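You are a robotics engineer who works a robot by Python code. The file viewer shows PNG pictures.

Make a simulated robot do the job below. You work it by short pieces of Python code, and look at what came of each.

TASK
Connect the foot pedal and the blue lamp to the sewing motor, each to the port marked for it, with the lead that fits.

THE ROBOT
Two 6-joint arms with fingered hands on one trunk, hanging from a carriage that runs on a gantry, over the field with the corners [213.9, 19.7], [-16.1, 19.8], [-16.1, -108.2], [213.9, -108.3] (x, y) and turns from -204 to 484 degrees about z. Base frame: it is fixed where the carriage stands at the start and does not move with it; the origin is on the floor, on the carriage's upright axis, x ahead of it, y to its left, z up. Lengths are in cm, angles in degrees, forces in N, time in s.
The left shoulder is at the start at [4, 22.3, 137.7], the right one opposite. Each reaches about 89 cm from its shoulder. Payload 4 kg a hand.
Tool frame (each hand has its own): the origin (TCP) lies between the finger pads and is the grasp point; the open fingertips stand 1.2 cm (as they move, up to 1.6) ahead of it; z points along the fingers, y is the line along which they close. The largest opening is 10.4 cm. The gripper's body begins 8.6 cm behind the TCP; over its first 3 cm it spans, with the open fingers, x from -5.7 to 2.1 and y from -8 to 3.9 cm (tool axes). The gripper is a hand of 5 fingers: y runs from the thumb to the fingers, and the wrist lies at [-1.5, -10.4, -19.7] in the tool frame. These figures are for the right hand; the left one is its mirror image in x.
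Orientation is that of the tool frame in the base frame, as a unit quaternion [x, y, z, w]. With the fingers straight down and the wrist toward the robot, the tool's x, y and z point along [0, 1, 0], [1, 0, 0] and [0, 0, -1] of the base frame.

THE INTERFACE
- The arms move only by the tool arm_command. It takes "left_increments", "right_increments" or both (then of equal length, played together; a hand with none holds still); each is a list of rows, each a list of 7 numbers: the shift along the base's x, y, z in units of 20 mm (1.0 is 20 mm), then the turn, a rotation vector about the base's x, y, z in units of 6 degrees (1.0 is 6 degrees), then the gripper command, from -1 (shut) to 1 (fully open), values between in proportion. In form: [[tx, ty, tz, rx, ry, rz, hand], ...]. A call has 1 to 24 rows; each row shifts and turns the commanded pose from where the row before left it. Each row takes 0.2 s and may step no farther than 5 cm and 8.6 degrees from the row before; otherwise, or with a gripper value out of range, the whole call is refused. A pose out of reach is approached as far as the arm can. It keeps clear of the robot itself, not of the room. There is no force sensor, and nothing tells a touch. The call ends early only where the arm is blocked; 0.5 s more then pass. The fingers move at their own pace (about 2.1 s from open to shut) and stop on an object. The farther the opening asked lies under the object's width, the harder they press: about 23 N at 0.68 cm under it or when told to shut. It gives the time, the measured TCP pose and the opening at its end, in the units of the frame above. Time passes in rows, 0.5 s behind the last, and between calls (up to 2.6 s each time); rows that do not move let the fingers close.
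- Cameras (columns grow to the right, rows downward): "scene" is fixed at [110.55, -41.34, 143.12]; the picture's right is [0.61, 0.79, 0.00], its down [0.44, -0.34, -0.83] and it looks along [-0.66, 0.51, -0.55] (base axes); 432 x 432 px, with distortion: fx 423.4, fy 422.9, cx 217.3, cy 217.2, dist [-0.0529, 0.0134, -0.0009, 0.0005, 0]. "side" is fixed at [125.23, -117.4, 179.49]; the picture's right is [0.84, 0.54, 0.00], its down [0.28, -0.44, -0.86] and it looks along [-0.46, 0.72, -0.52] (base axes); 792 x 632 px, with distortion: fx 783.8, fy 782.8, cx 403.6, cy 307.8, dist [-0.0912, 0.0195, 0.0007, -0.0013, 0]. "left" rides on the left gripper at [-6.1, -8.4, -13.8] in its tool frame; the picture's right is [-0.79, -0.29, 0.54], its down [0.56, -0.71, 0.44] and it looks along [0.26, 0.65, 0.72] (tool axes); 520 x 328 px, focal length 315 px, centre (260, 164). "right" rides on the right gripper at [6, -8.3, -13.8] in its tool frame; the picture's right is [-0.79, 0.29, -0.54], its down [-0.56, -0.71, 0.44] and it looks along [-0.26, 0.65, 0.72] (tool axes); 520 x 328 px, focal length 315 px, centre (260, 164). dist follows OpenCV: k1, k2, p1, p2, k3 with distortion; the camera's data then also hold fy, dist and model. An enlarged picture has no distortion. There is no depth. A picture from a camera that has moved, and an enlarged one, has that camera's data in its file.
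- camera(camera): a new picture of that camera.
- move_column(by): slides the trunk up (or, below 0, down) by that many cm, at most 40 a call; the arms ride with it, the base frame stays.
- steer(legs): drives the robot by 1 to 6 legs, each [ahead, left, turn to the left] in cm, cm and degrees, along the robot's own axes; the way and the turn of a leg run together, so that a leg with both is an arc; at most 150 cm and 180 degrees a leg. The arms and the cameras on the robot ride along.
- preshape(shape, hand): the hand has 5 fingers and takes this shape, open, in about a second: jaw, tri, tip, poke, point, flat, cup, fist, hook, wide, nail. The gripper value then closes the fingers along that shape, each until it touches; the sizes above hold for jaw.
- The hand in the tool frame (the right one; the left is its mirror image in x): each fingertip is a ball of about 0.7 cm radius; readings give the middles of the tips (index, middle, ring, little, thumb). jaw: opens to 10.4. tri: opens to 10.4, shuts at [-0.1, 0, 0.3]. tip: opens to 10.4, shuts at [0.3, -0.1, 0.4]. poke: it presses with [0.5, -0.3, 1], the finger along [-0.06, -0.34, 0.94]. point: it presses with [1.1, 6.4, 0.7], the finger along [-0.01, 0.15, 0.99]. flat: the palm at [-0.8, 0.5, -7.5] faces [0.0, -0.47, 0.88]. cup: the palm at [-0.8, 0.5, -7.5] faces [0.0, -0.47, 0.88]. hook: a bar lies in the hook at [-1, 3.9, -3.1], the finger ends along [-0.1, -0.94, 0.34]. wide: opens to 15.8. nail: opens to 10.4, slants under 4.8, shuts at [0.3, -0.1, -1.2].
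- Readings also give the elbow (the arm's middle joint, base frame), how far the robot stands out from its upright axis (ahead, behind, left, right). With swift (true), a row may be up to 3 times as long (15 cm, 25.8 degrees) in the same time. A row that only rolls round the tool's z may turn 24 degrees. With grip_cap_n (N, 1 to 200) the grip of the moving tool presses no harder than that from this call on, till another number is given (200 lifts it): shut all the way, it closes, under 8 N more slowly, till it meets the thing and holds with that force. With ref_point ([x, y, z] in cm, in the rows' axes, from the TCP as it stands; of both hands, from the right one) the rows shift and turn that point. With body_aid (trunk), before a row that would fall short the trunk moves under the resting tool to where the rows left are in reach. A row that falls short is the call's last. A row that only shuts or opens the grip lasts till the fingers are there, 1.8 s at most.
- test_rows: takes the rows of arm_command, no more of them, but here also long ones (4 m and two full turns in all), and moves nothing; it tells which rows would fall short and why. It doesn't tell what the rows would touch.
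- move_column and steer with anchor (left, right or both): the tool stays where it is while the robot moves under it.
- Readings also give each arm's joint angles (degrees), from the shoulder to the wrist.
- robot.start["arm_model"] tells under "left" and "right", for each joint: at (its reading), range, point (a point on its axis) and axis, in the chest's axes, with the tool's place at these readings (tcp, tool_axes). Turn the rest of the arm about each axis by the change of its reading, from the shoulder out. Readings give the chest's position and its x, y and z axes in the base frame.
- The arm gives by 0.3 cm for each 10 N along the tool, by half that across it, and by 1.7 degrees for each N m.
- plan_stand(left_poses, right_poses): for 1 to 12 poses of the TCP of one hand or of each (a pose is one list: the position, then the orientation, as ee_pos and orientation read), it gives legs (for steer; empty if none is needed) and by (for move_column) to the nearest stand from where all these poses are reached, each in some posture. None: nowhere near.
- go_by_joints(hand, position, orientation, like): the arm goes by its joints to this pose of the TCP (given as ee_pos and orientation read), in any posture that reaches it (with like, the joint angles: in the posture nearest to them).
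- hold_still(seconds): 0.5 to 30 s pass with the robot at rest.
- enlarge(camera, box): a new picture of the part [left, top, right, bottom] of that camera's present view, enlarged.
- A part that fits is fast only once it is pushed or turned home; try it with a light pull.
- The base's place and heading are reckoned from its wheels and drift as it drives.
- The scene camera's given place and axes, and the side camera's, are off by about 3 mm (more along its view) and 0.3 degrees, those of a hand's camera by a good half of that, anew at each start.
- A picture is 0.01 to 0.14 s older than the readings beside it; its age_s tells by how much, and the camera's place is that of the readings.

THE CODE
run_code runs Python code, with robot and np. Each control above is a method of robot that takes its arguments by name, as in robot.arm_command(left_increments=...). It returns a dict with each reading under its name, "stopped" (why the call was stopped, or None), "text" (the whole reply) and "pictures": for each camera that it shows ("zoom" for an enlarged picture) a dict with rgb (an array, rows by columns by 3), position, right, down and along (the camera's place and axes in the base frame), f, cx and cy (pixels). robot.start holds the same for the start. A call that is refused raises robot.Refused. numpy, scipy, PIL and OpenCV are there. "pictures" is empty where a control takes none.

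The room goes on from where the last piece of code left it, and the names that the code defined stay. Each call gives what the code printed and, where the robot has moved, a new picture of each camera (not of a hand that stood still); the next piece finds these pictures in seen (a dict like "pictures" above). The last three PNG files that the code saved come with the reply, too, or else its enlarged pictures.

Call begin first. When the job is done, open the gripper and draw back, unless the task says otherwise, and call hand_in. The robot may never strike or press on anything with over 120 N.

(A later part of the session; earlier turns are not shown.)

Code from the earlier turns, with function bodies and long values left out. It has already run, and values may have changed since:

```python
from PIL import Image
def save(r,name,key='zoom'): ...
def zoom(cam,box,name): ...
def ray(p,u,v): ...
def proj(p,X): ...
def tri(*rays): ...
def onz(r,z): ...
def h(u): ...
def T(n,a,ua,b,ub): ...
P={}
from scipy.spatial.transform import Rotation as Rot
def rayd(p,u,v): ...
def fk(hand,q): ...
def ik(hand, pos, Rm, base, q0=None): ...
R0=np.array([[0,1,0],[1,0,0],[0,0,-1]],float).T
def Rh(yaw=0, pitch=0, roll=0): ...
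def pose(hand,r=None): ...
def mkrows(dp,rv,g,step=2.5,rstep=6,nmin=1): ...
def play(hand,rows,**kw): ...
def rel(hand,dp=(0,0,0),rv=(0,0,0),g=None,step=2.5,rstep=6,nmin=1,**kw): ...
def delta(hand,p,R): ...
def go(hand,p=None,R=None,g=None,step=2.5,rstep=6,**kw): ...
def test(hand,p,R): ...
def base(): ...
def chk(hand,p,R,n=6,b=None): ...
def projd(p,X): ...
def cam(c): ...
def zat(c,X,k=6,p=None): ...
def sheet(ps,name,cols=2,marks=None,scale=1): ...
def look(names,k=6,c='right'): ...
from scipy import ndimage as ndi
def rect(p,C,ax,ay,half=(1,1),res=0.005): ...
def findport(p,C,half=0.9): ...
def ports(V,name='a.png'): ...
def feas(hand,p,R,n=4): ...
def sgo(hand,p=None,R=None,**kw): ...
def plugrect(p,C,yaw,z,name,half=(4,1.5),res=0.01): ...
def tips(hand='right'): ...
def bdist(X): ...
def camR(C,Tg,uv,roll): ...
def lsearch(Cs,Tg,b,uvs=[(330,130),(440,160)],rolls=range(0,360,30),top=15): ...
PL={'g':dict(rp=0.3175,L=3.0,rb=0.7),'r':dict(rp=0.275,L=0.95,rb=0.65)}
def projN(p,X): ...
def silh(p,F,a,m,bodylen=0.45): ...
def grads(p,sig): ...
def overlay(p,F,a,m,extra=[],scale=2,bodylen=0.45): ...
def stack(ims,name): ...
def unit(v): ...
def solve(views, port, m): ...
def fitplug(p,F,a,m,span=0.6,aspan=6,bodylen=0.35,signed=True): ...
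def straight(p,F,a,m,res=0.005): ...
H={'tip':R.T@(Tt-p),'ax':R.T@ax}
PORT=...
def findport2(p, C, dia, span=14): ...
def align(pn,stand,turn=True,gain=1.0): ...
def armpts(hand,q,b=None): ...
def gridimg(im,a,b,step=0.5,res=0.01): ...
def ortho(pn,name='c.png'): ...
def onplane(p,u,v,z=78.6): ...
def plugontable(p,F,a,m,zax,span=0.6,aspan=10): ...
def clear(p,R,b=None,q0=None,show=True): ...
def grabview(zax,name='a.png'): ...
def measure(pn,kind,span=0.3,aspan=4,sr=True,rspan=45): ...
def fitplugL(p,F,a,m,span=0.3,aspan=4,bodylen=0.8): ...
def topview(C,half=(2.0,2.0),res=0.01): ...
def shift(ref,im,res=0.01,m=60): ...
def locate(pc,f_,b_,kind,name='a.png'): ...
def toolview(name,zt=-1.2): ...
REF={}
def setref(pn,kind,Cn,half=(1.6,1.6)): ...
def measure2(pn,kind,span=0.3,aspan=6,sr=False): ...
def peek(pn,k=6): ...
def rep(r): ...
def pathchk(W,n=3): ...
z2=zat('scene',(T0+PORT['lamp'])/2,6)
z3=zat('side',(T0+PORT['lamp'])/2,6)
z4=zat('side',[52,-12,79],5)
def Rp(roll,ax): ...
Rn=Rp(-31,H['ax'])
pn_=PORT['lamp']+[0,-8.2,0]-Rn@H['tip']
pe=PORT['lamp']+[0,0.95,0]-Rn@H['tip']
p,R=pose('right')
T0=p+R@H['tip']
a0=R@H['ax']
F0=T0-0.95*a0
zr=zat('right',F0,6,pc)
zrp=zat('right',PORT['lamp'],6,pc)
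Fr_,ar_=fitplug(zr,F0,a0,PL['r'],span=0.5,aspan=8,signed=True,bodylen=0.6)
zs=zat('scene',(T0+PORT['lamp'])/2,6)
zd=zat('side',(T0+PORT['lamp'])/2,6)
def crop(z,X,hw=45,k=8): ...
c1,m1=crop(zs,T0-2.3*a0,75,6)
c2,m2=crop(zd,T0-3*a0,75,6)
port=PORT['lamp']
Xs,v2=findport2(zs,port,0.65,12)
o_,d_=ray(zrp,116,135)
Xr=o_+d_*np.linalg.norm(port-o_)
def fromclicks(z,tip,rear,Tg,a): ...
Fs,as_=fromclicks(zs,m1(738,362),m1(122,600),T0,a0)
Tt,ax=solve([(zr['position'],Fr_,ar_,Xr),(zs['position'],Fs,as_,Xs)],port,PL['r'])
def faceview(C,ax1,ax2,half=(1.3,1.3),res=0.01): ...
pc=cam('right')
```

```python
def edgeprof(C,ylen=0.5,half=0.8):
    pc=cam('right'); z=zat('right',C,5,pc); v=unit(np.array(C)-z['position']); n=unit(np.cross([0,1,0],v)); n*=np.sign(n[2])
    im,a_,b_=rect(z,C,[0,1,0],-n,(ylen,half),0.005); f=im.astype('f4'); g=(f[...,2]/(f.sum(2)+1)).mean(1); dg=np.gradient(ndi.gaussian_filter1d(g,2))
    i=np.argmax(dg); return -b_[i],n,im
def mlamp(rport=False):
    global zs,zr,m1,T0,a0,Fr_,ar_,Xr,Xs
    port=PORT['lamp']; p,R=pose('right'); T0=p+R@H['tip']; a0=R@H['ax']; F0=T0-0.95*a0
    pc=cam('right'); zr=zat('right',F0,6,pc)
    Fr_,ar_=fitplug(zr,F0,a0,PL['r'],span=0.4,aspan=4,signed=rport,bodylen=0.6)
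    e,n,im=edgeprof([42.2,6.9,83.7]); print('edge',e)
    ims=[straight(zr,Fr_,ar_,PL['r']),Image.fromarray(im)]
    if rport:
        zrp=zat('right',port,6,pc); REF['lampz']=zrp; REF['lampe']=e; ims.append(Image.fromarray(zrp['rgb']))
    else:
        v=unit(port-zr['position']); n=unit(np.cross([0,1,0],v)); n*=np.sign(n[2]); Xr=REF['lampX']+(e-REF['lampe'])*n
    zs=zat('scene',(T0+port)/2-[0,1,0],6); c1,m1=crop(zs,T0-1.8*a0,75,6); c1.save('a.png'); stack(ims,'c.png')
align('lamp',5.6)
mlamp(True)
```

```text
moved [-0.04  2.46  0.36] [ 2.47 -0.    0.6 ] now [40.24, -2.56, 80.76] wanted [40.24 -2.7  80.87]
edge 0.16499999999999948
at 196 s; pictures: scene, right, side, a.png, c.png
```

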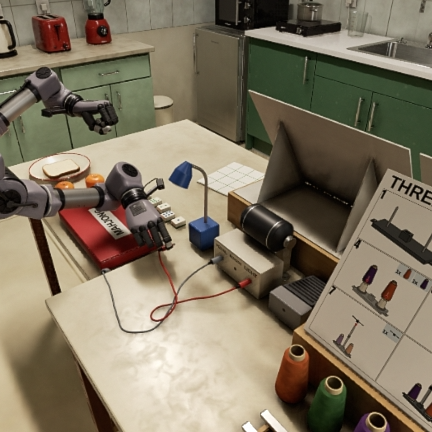

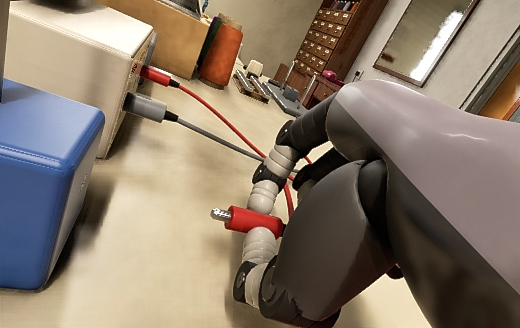

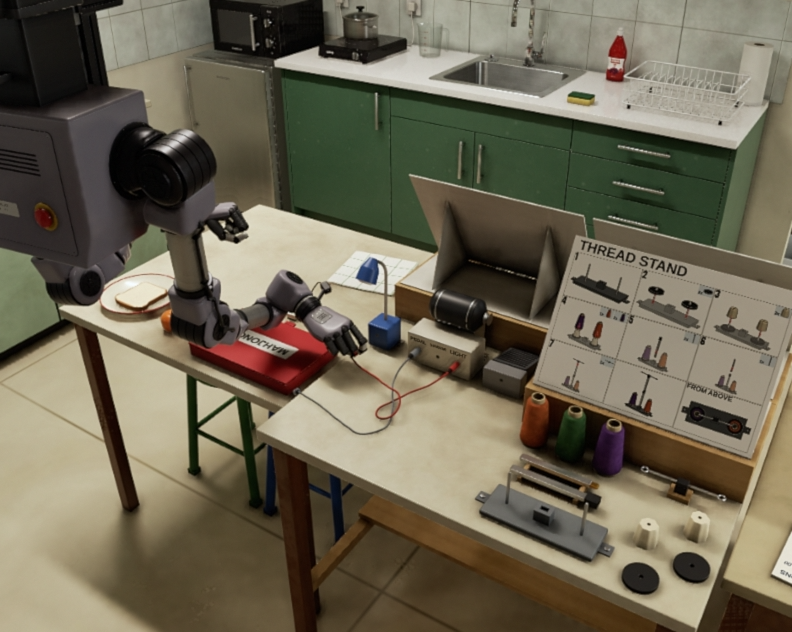

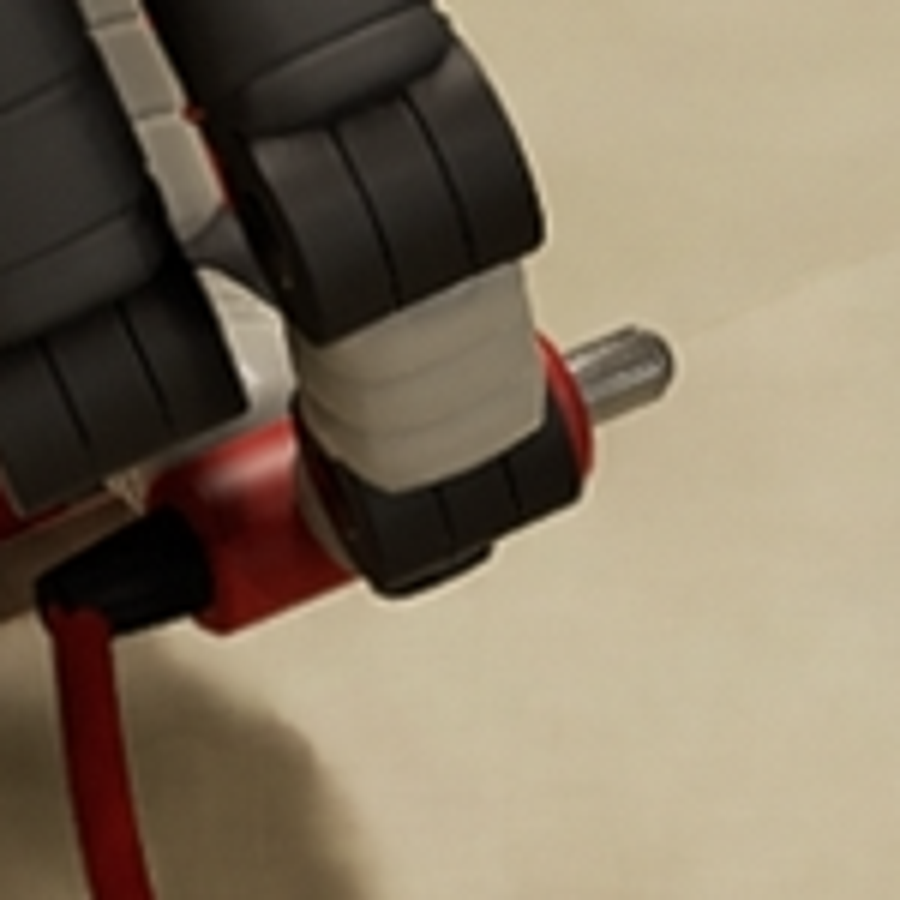

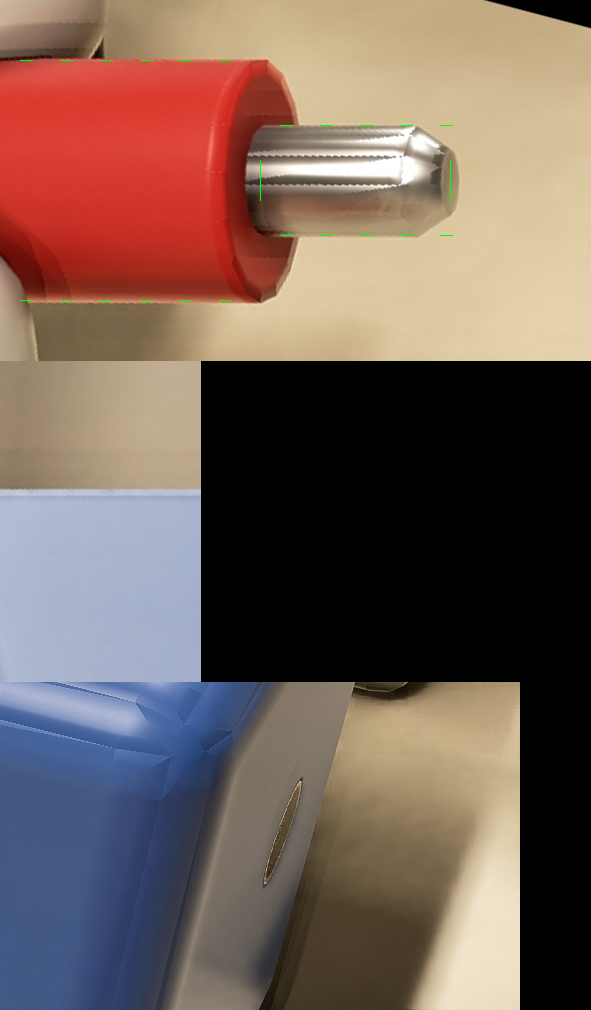

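```python
def slamp(tip,rear):
    port=PORT['lamp']; p,R=pose('right')
    Fs,as_=fromclicks(zs,m1(*tip),m1(*rear),T0,a0)
    Tt,ax=solve([(zr['position'],Fr_,ar_,Xr),(zs['position'],Fs,as_,Xs)],port,PL['r'])
    print('tool tip',R.T@(Tt-p),R.T@ax,'mono',R.T@(Fr_+0.95*ar_-p))
    H['last']=(Tt,ax); H['new']=(R.T@(Tt-p),R.T@ax)
o_,d_=ray(REF['lampz'],283,150.5); Xr=o_+d_*np.linalg.norm(port-o_); REF['lampX']=Xr; print(Xr-port)
slamp((663,356),(68,612))
Tt,ax=H['last']; assert np.abs((Tt-port)[[0,2]]).max()<0.5
align('lamp',1.2)
mlamp(False)
```

```text
[ 0.08 -0.12  0.09]
tip-port [ 0.12 -5.66 -0.  ] yaw(+left) -0.4 pitch(+up) 0.2 res [0.02, 0.02] [0.02, 0.02]
tool tip [ 2.54 -0.97 -0.68] [ 0.95 -0.29  0.09] mono [ 2.41 -0.74 -0.6 ]
moved [-0.1   4.47  0.01] [-0.15  0.    0.44] now [40.02, 1.64, 80.71] wanted [40.14  1.91 80.77]
edge 0.12999999999999945
at 198 s; pictures: scene, right, side, a.png, c.png
```

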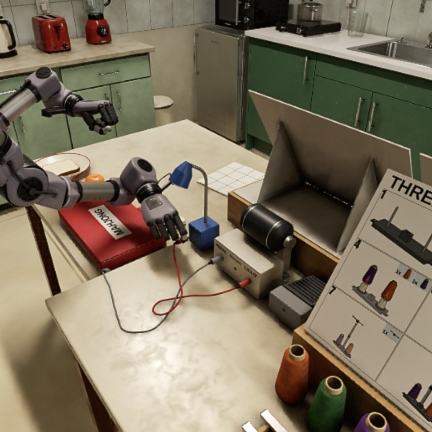

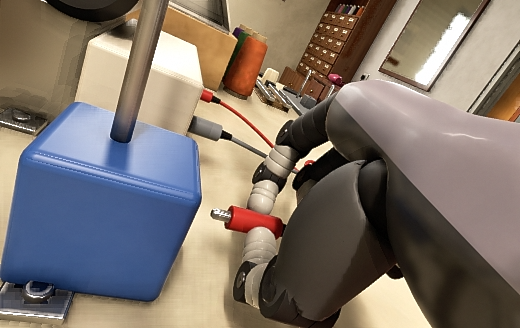

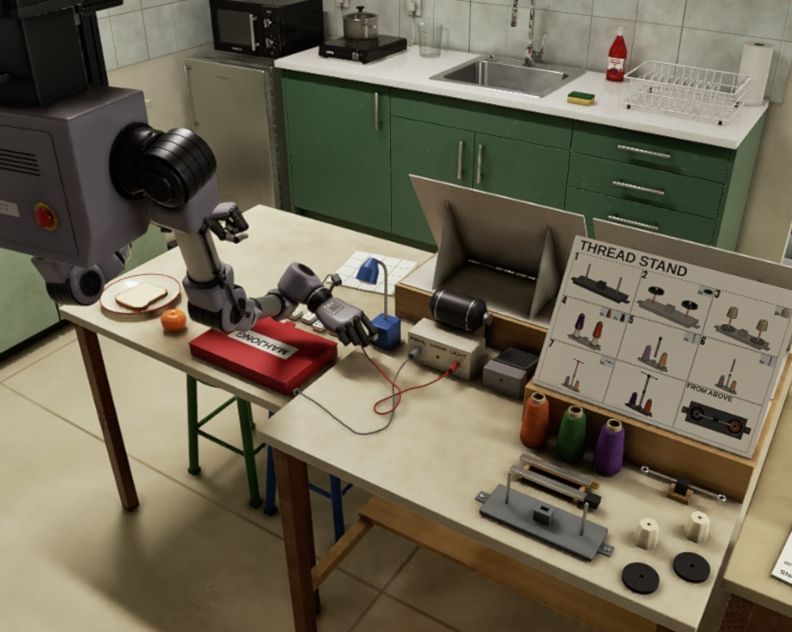

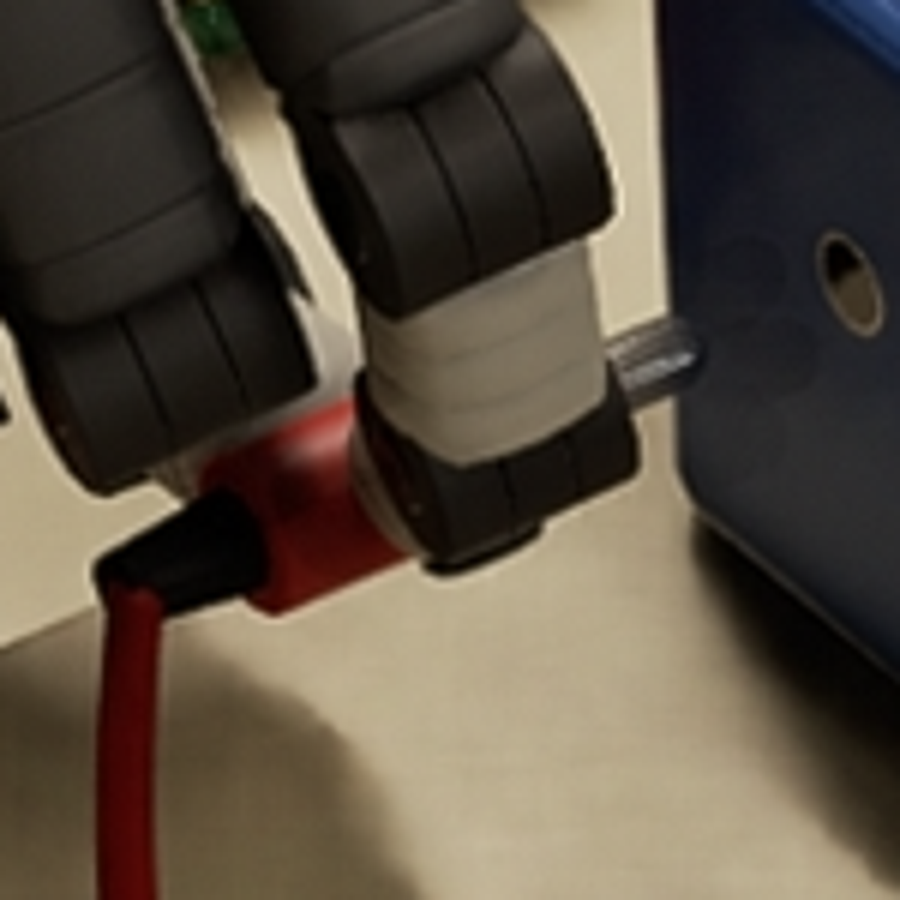

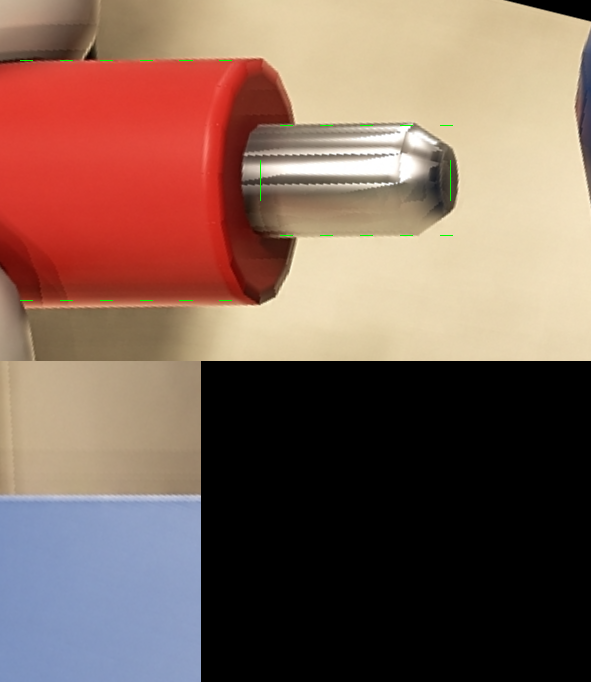

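```python
slamp((697,347),(127,592))
```

```text
tip-port [-0.02 -1.34  0.  ] yaw(+left) 0.5 pitch(+up) -0.7 res [0.05, 0.05] [0.04, 0.04]
tool tip [ 2.7  -0.89 -0.66] [ 0.95 -0.3   0.1 ] mono [ 2.49 -0.6  -0.42]
at 198 s; pictures: none, as the robot has not moved
```

```python
H['tip'],H['ax']=H['new']
def peekl(name='a.png'):
    port=PORT['lamp']; p,R=pose('right'); pc=cam('right'); zr=zat('right',port+[0,-2,0],3,pc); zs=zat('scene',port+[0,-2,0],6); zd=zat('side',port+[0,-2,0],6)
    ims=[]
    for z,X in ((zr,REF['lampX']),(zs,Xs),(zd,P['lamp'])):
        v=unit(X-z['position']); n=unit(np.cross([0,1,0],v)); n*=-np.sign(n[2])
        i2,A_,B_=rect(z,X+[0,-2,0],[0,-1,0],n,(3,1.2),0.006); ims.append(gridimg(i2,A_,B_,res=0.006))
    stack(ims,name)
rep(rel('right',[0.02,1.1,0.01],step=0.3))
rep(rel('right',[0.0,0.8,0.0],step=0.12))
peekl()
```

```text
[39.99, 2.87, 80.82] [0.72, 0.65, -1.2] [0.03, -1.27, -1.38] 0.55
[39.94, 3.39, 80.65] [0.67, 0.63, -1.35] [0.03, -1.27, -1.38] 0.66
at 201 s; pictures: scene, right, side, a.png
```

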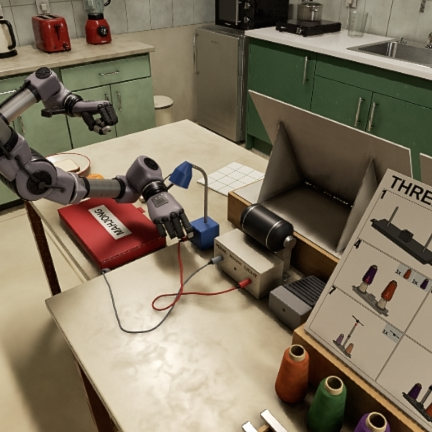

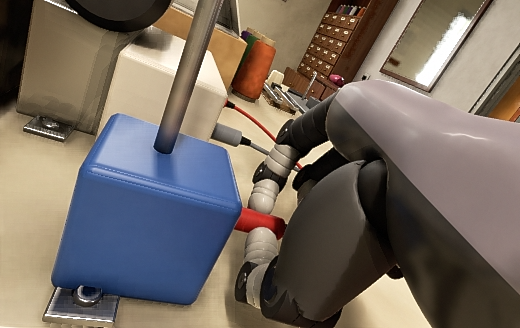

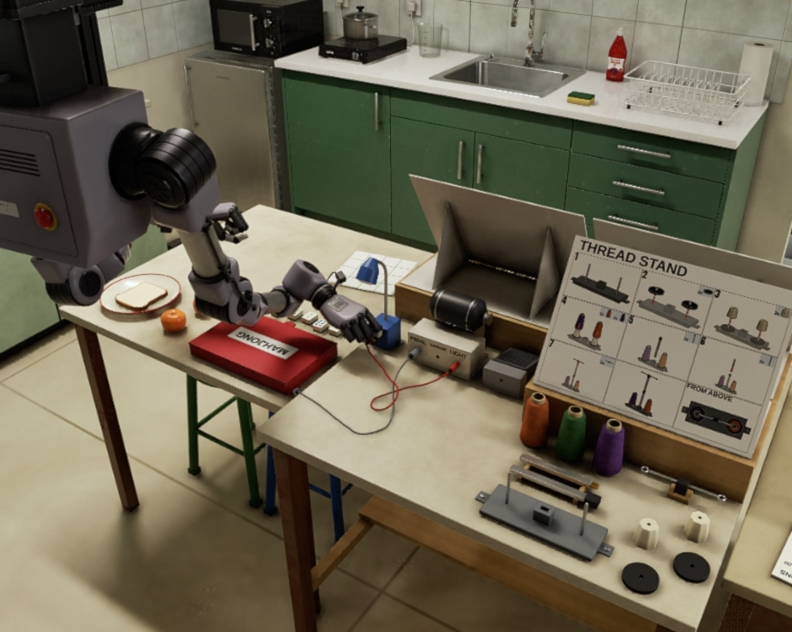

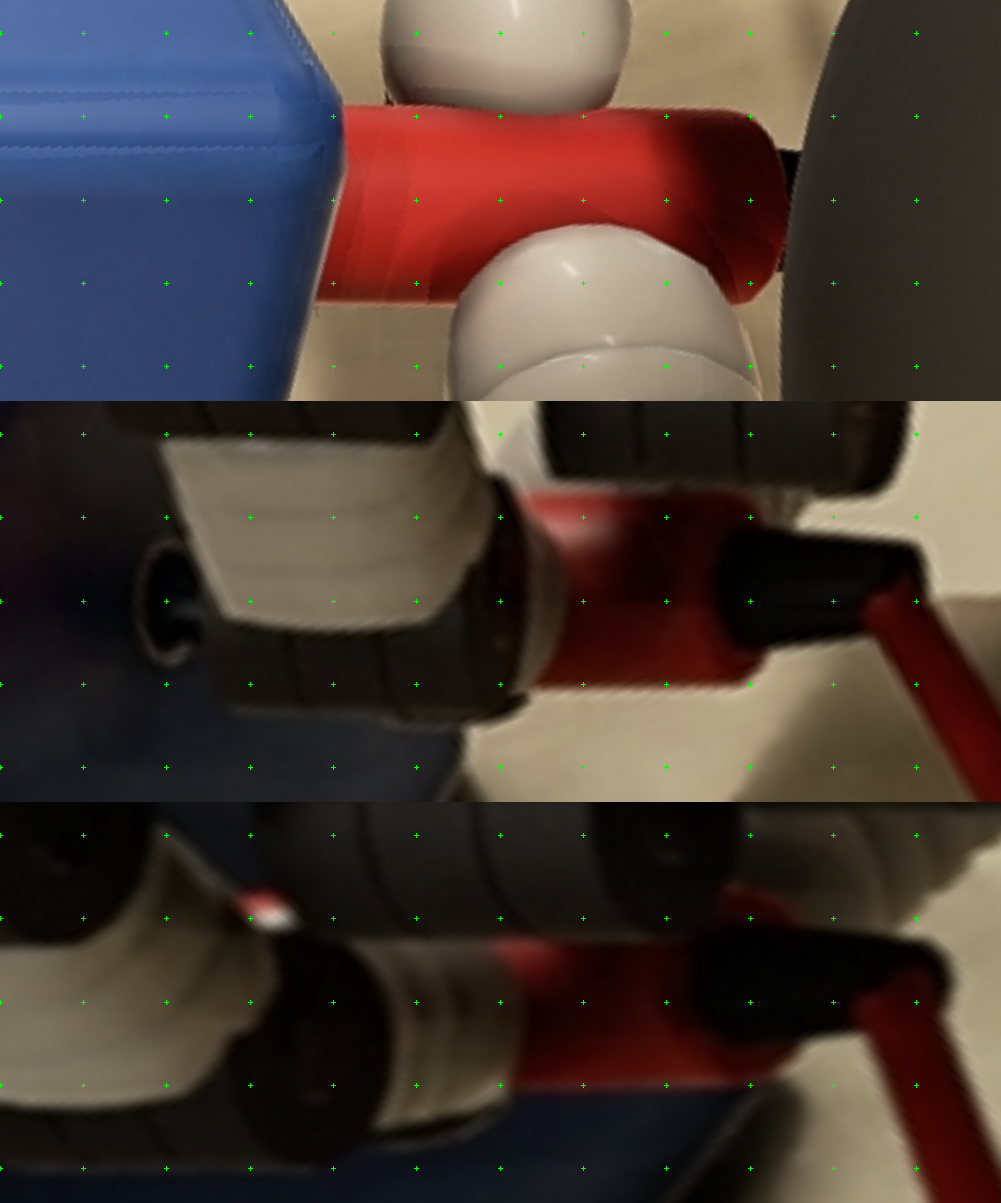

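```python
rep(rel('right',[0.09,0.5,0.04],step=0.1,grip_cap_n=16))
peekl()
```

```text
[40.14, 3.75, 80.73] [0.72, 0.64, -1.18] [-0.04, -1.26, -1.41] 0.58
at 202 s; pictures: scene, side, a.png
```

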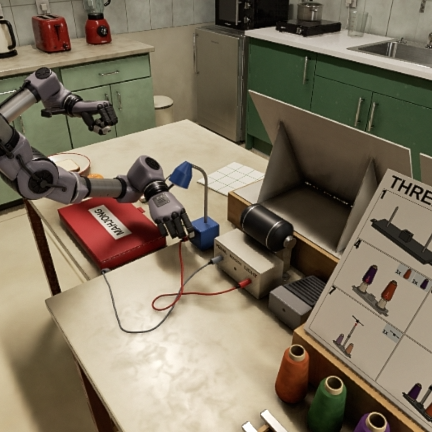

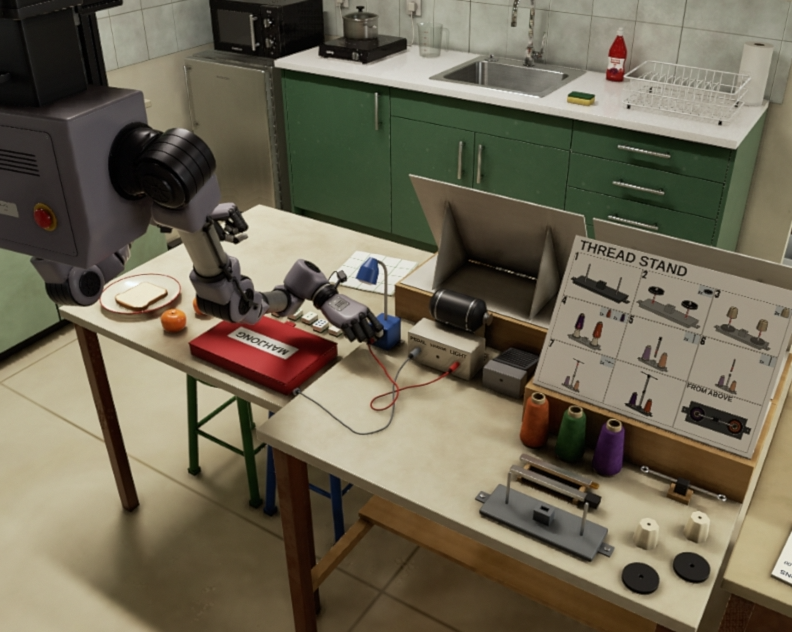

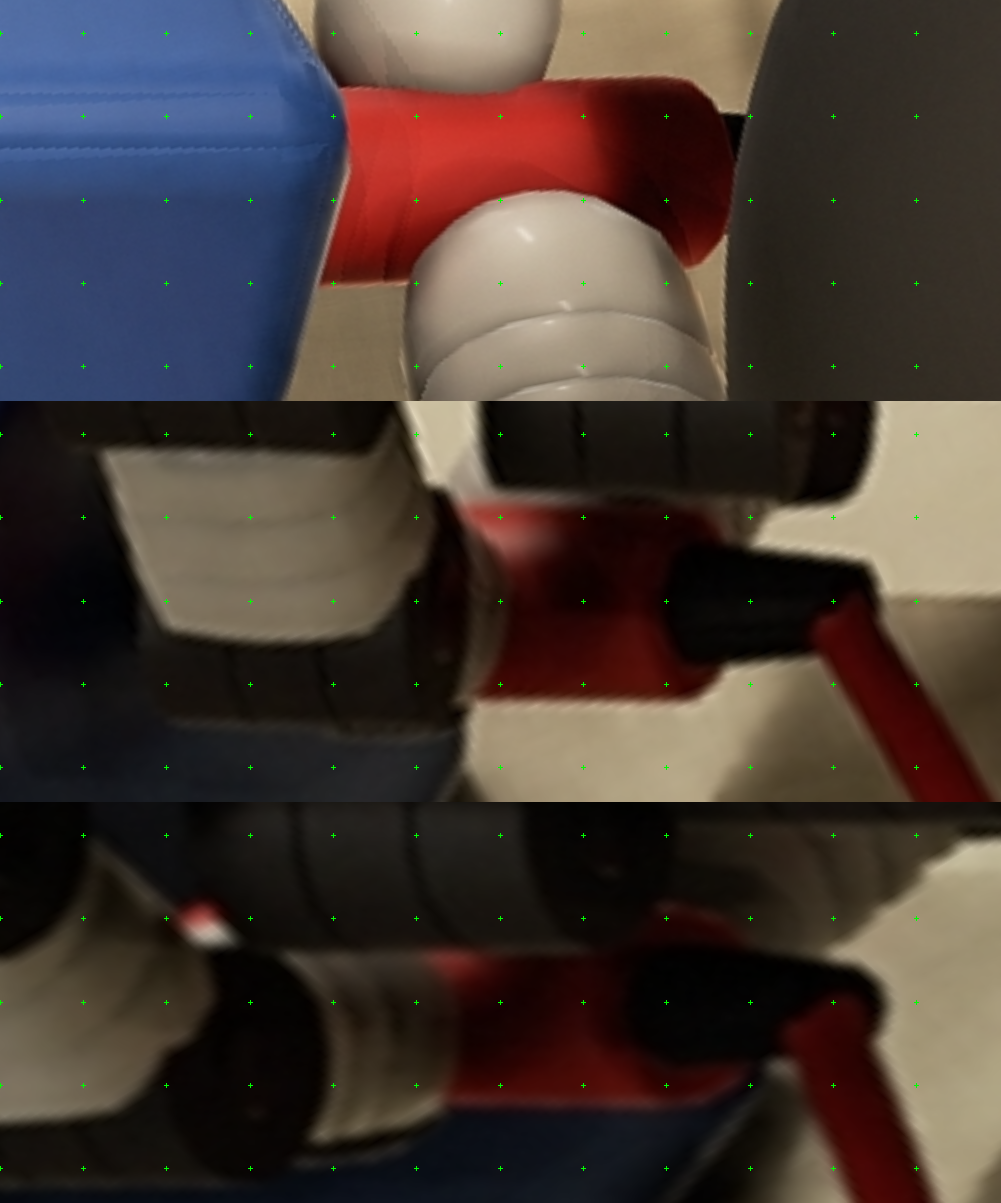

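```python
rep(rel('right',[-0.1,0.15,-0.1],step=0.1))
rep(rel('right',[-0.03,0.3,-0.02],step=0.1))
peekl()
```

```text
[40.13, 3.71, 80.55] [0.72, 0.64, -1.18] [-0.04, -1.26, -1.41] 0.59
[40.01, 4.04, 80.54] [0.72, 0.64, -1.18] [0.04, -1.2, -1.41] 0.59
at 204 s; pictures: scene, right, side, a.png
```

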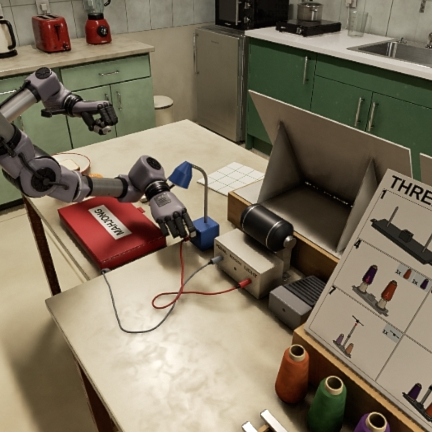

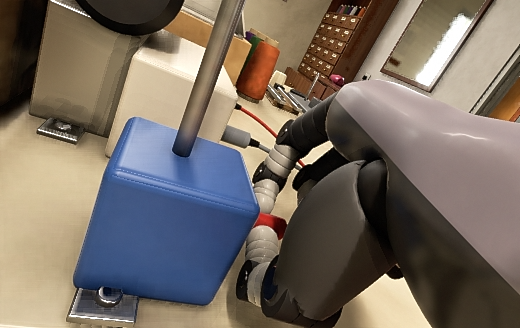

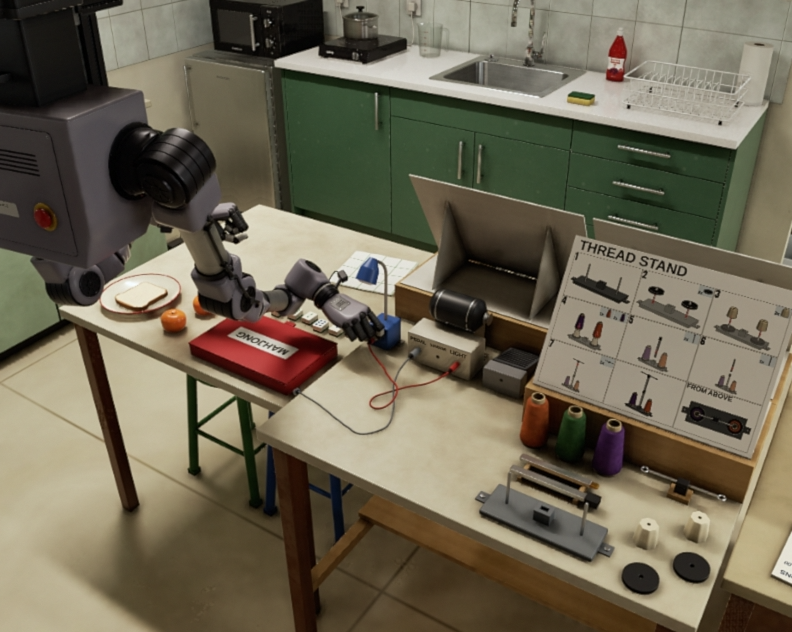

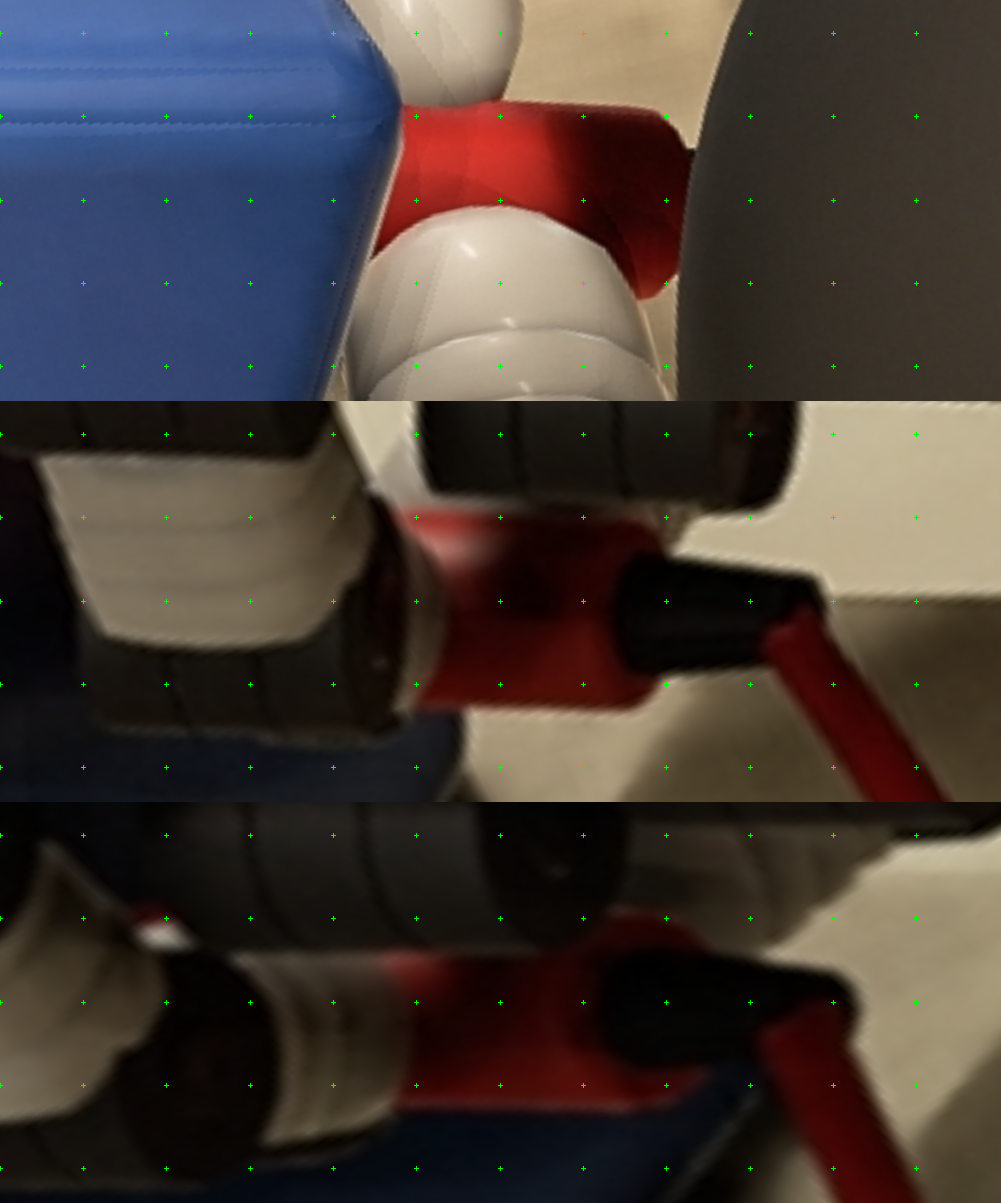

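```python
rep(rel('right',[0.0,0.22,0.1],step=0.08))
peekl()
```

```text
[40.03, 4.07, 80.52] [0.7, 0.79, -1.14] [0.04, -1.2, -1.41] 0.6
at 205 s; pictures: scene, side, a.png
```

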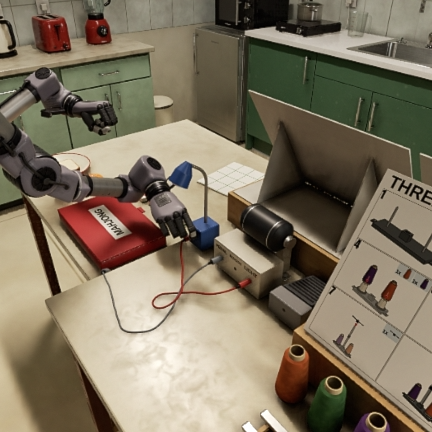

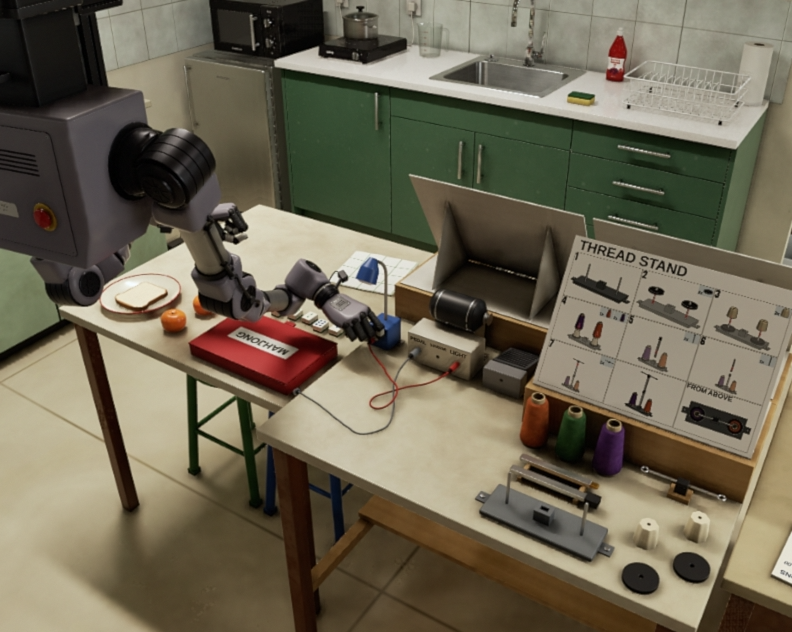

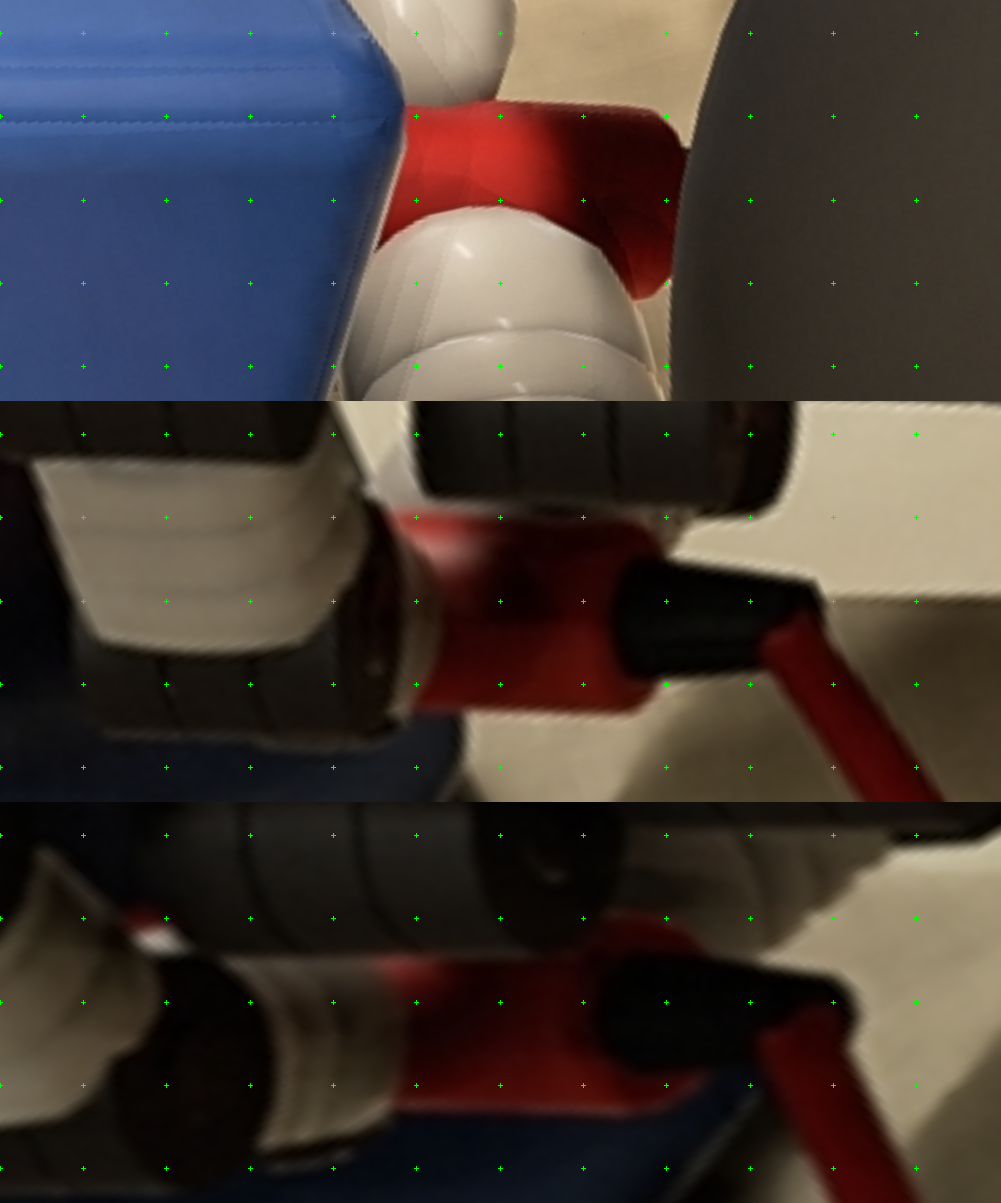

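```python
rep(rel('right',[-0.03,0.0,0.2],step=0.05))
peekl('b.png'); i0=Image.open('b.png').crop((0,0,1001,802)).copy()
rep(rel('right',[0.0,-0.85,-0.2],step=0.15))
peekl('b.png'); i1=Image.open('b.png').crop((0,401,1001,802)).copy()
rep(rel('right',[0.0,0.15,0],step=0.15))
rep(rel('right',g=-0.56,nmin=3))
peekl('b.png'); i2=Image.open('b.png').crop((0,401,1001,802)).copy()
stack([i0,i1,i2],'b.png')
```

```text
[40.02, 4.14, 80.7] [0.65, 0.7, -1.21] [-0.07, -1.17, -1.46] 0.55
[40.02, 4.0, 80.76] [0.65, 0.7, -1.21] [-0.06, -1.2, -1.4] 0.51
[40.02, 4.01, 80.72] [0.65, 0.7, -1.21] [-0.06, -1.2, -1.4] 0.52
[39.9, 4.17, 80.74] [0.83, 1.85, -1.24] [0.11, -1.96, -1.3] 2.43
at 210 s; pictures: scene, right, side, b.png
```

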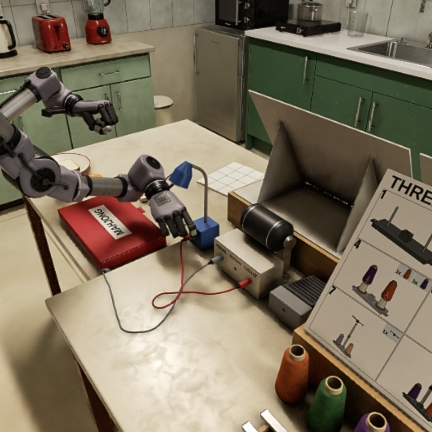

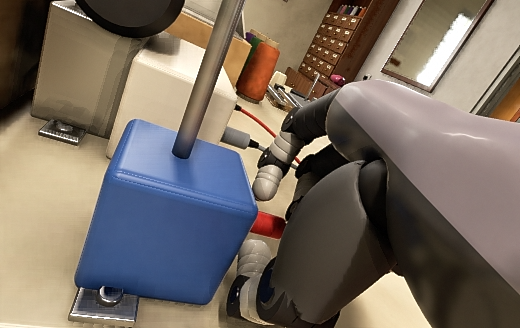

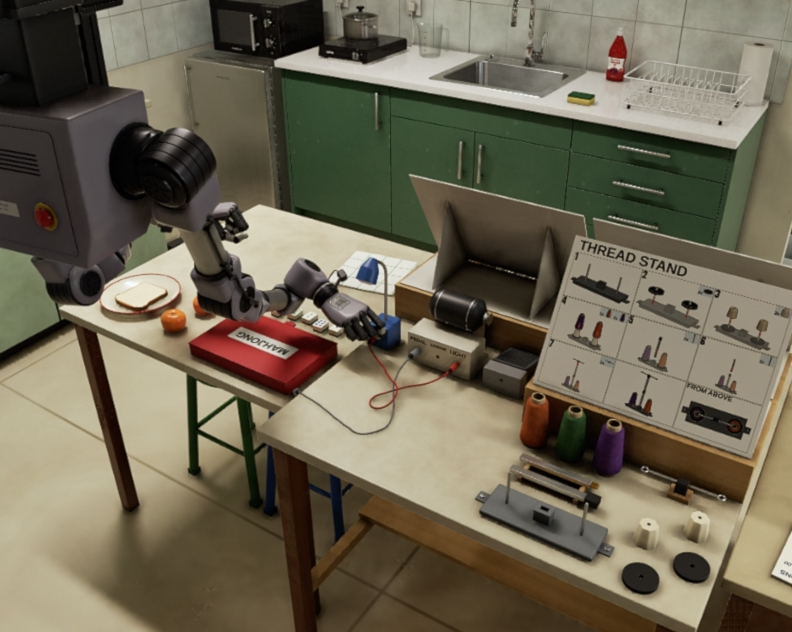

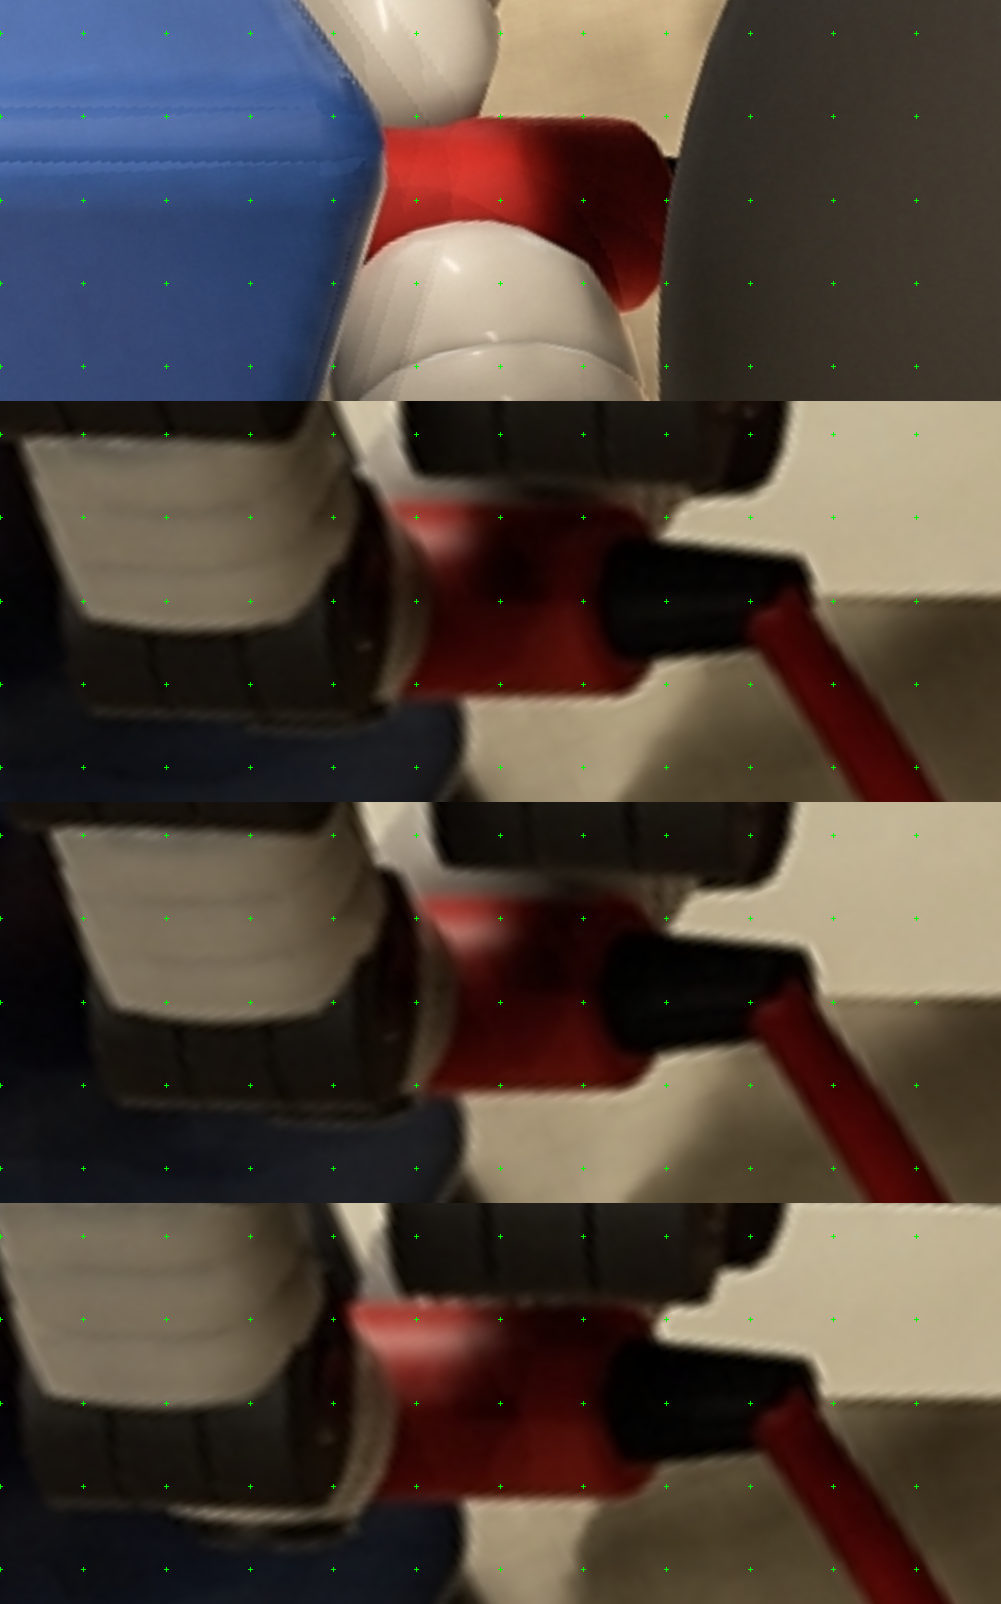

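```python
p,R=pose('right')
p1=p-2.6*R[:,2]+[0,-0.8,0]
W=[(p1,R),(p1+[0,-6,0.8],R),([41,-13,85],Rh(0,8,-10))]
o=pathchk(W)
assert o[:,0].max()<0.1 and o[:,2].min()>1.5
for p_,R_ in W: go('right',p_,R_,step=1.0,rstep=3)
z2=zat('scene',PORT['lamp']+[3,-1,0],6); z3=zat('side',PORT['lamp']+[5,-1,0],6); sheet([z2,z3],'a.png')
pl=cam('left'); sheet([zat('left',PORT['lamp']+[0,-1,0],6,pl)],'b.png',scale=2)
```

```text
ik err 0.0 margin 11.0 lamp [4.2 3.8 3.3 3.2 3.5 4.3 5.8 8.2 9.6] other [ 3.3  4.1  4.9  5.8  7.   8.  10.4 11.9 13.5]
right at [38.56, 3.15, 83.05] err [-0.01 -0.01 -0.1 ] [ 0.17  0.09 -0.28] w 2.38
right at [38.59, -2.73, 83.67] err [-0.04 -0.13  0.08] [-0.02  0.14  0.17] w 2.38
right at [38.52, -2.99, 83.7] err [  2.48 -10.01   1.3 ] [-3.42 19.05 16.86] w 2.38
at 213 s; pictures: scene, right, side, a.png, b.png
```

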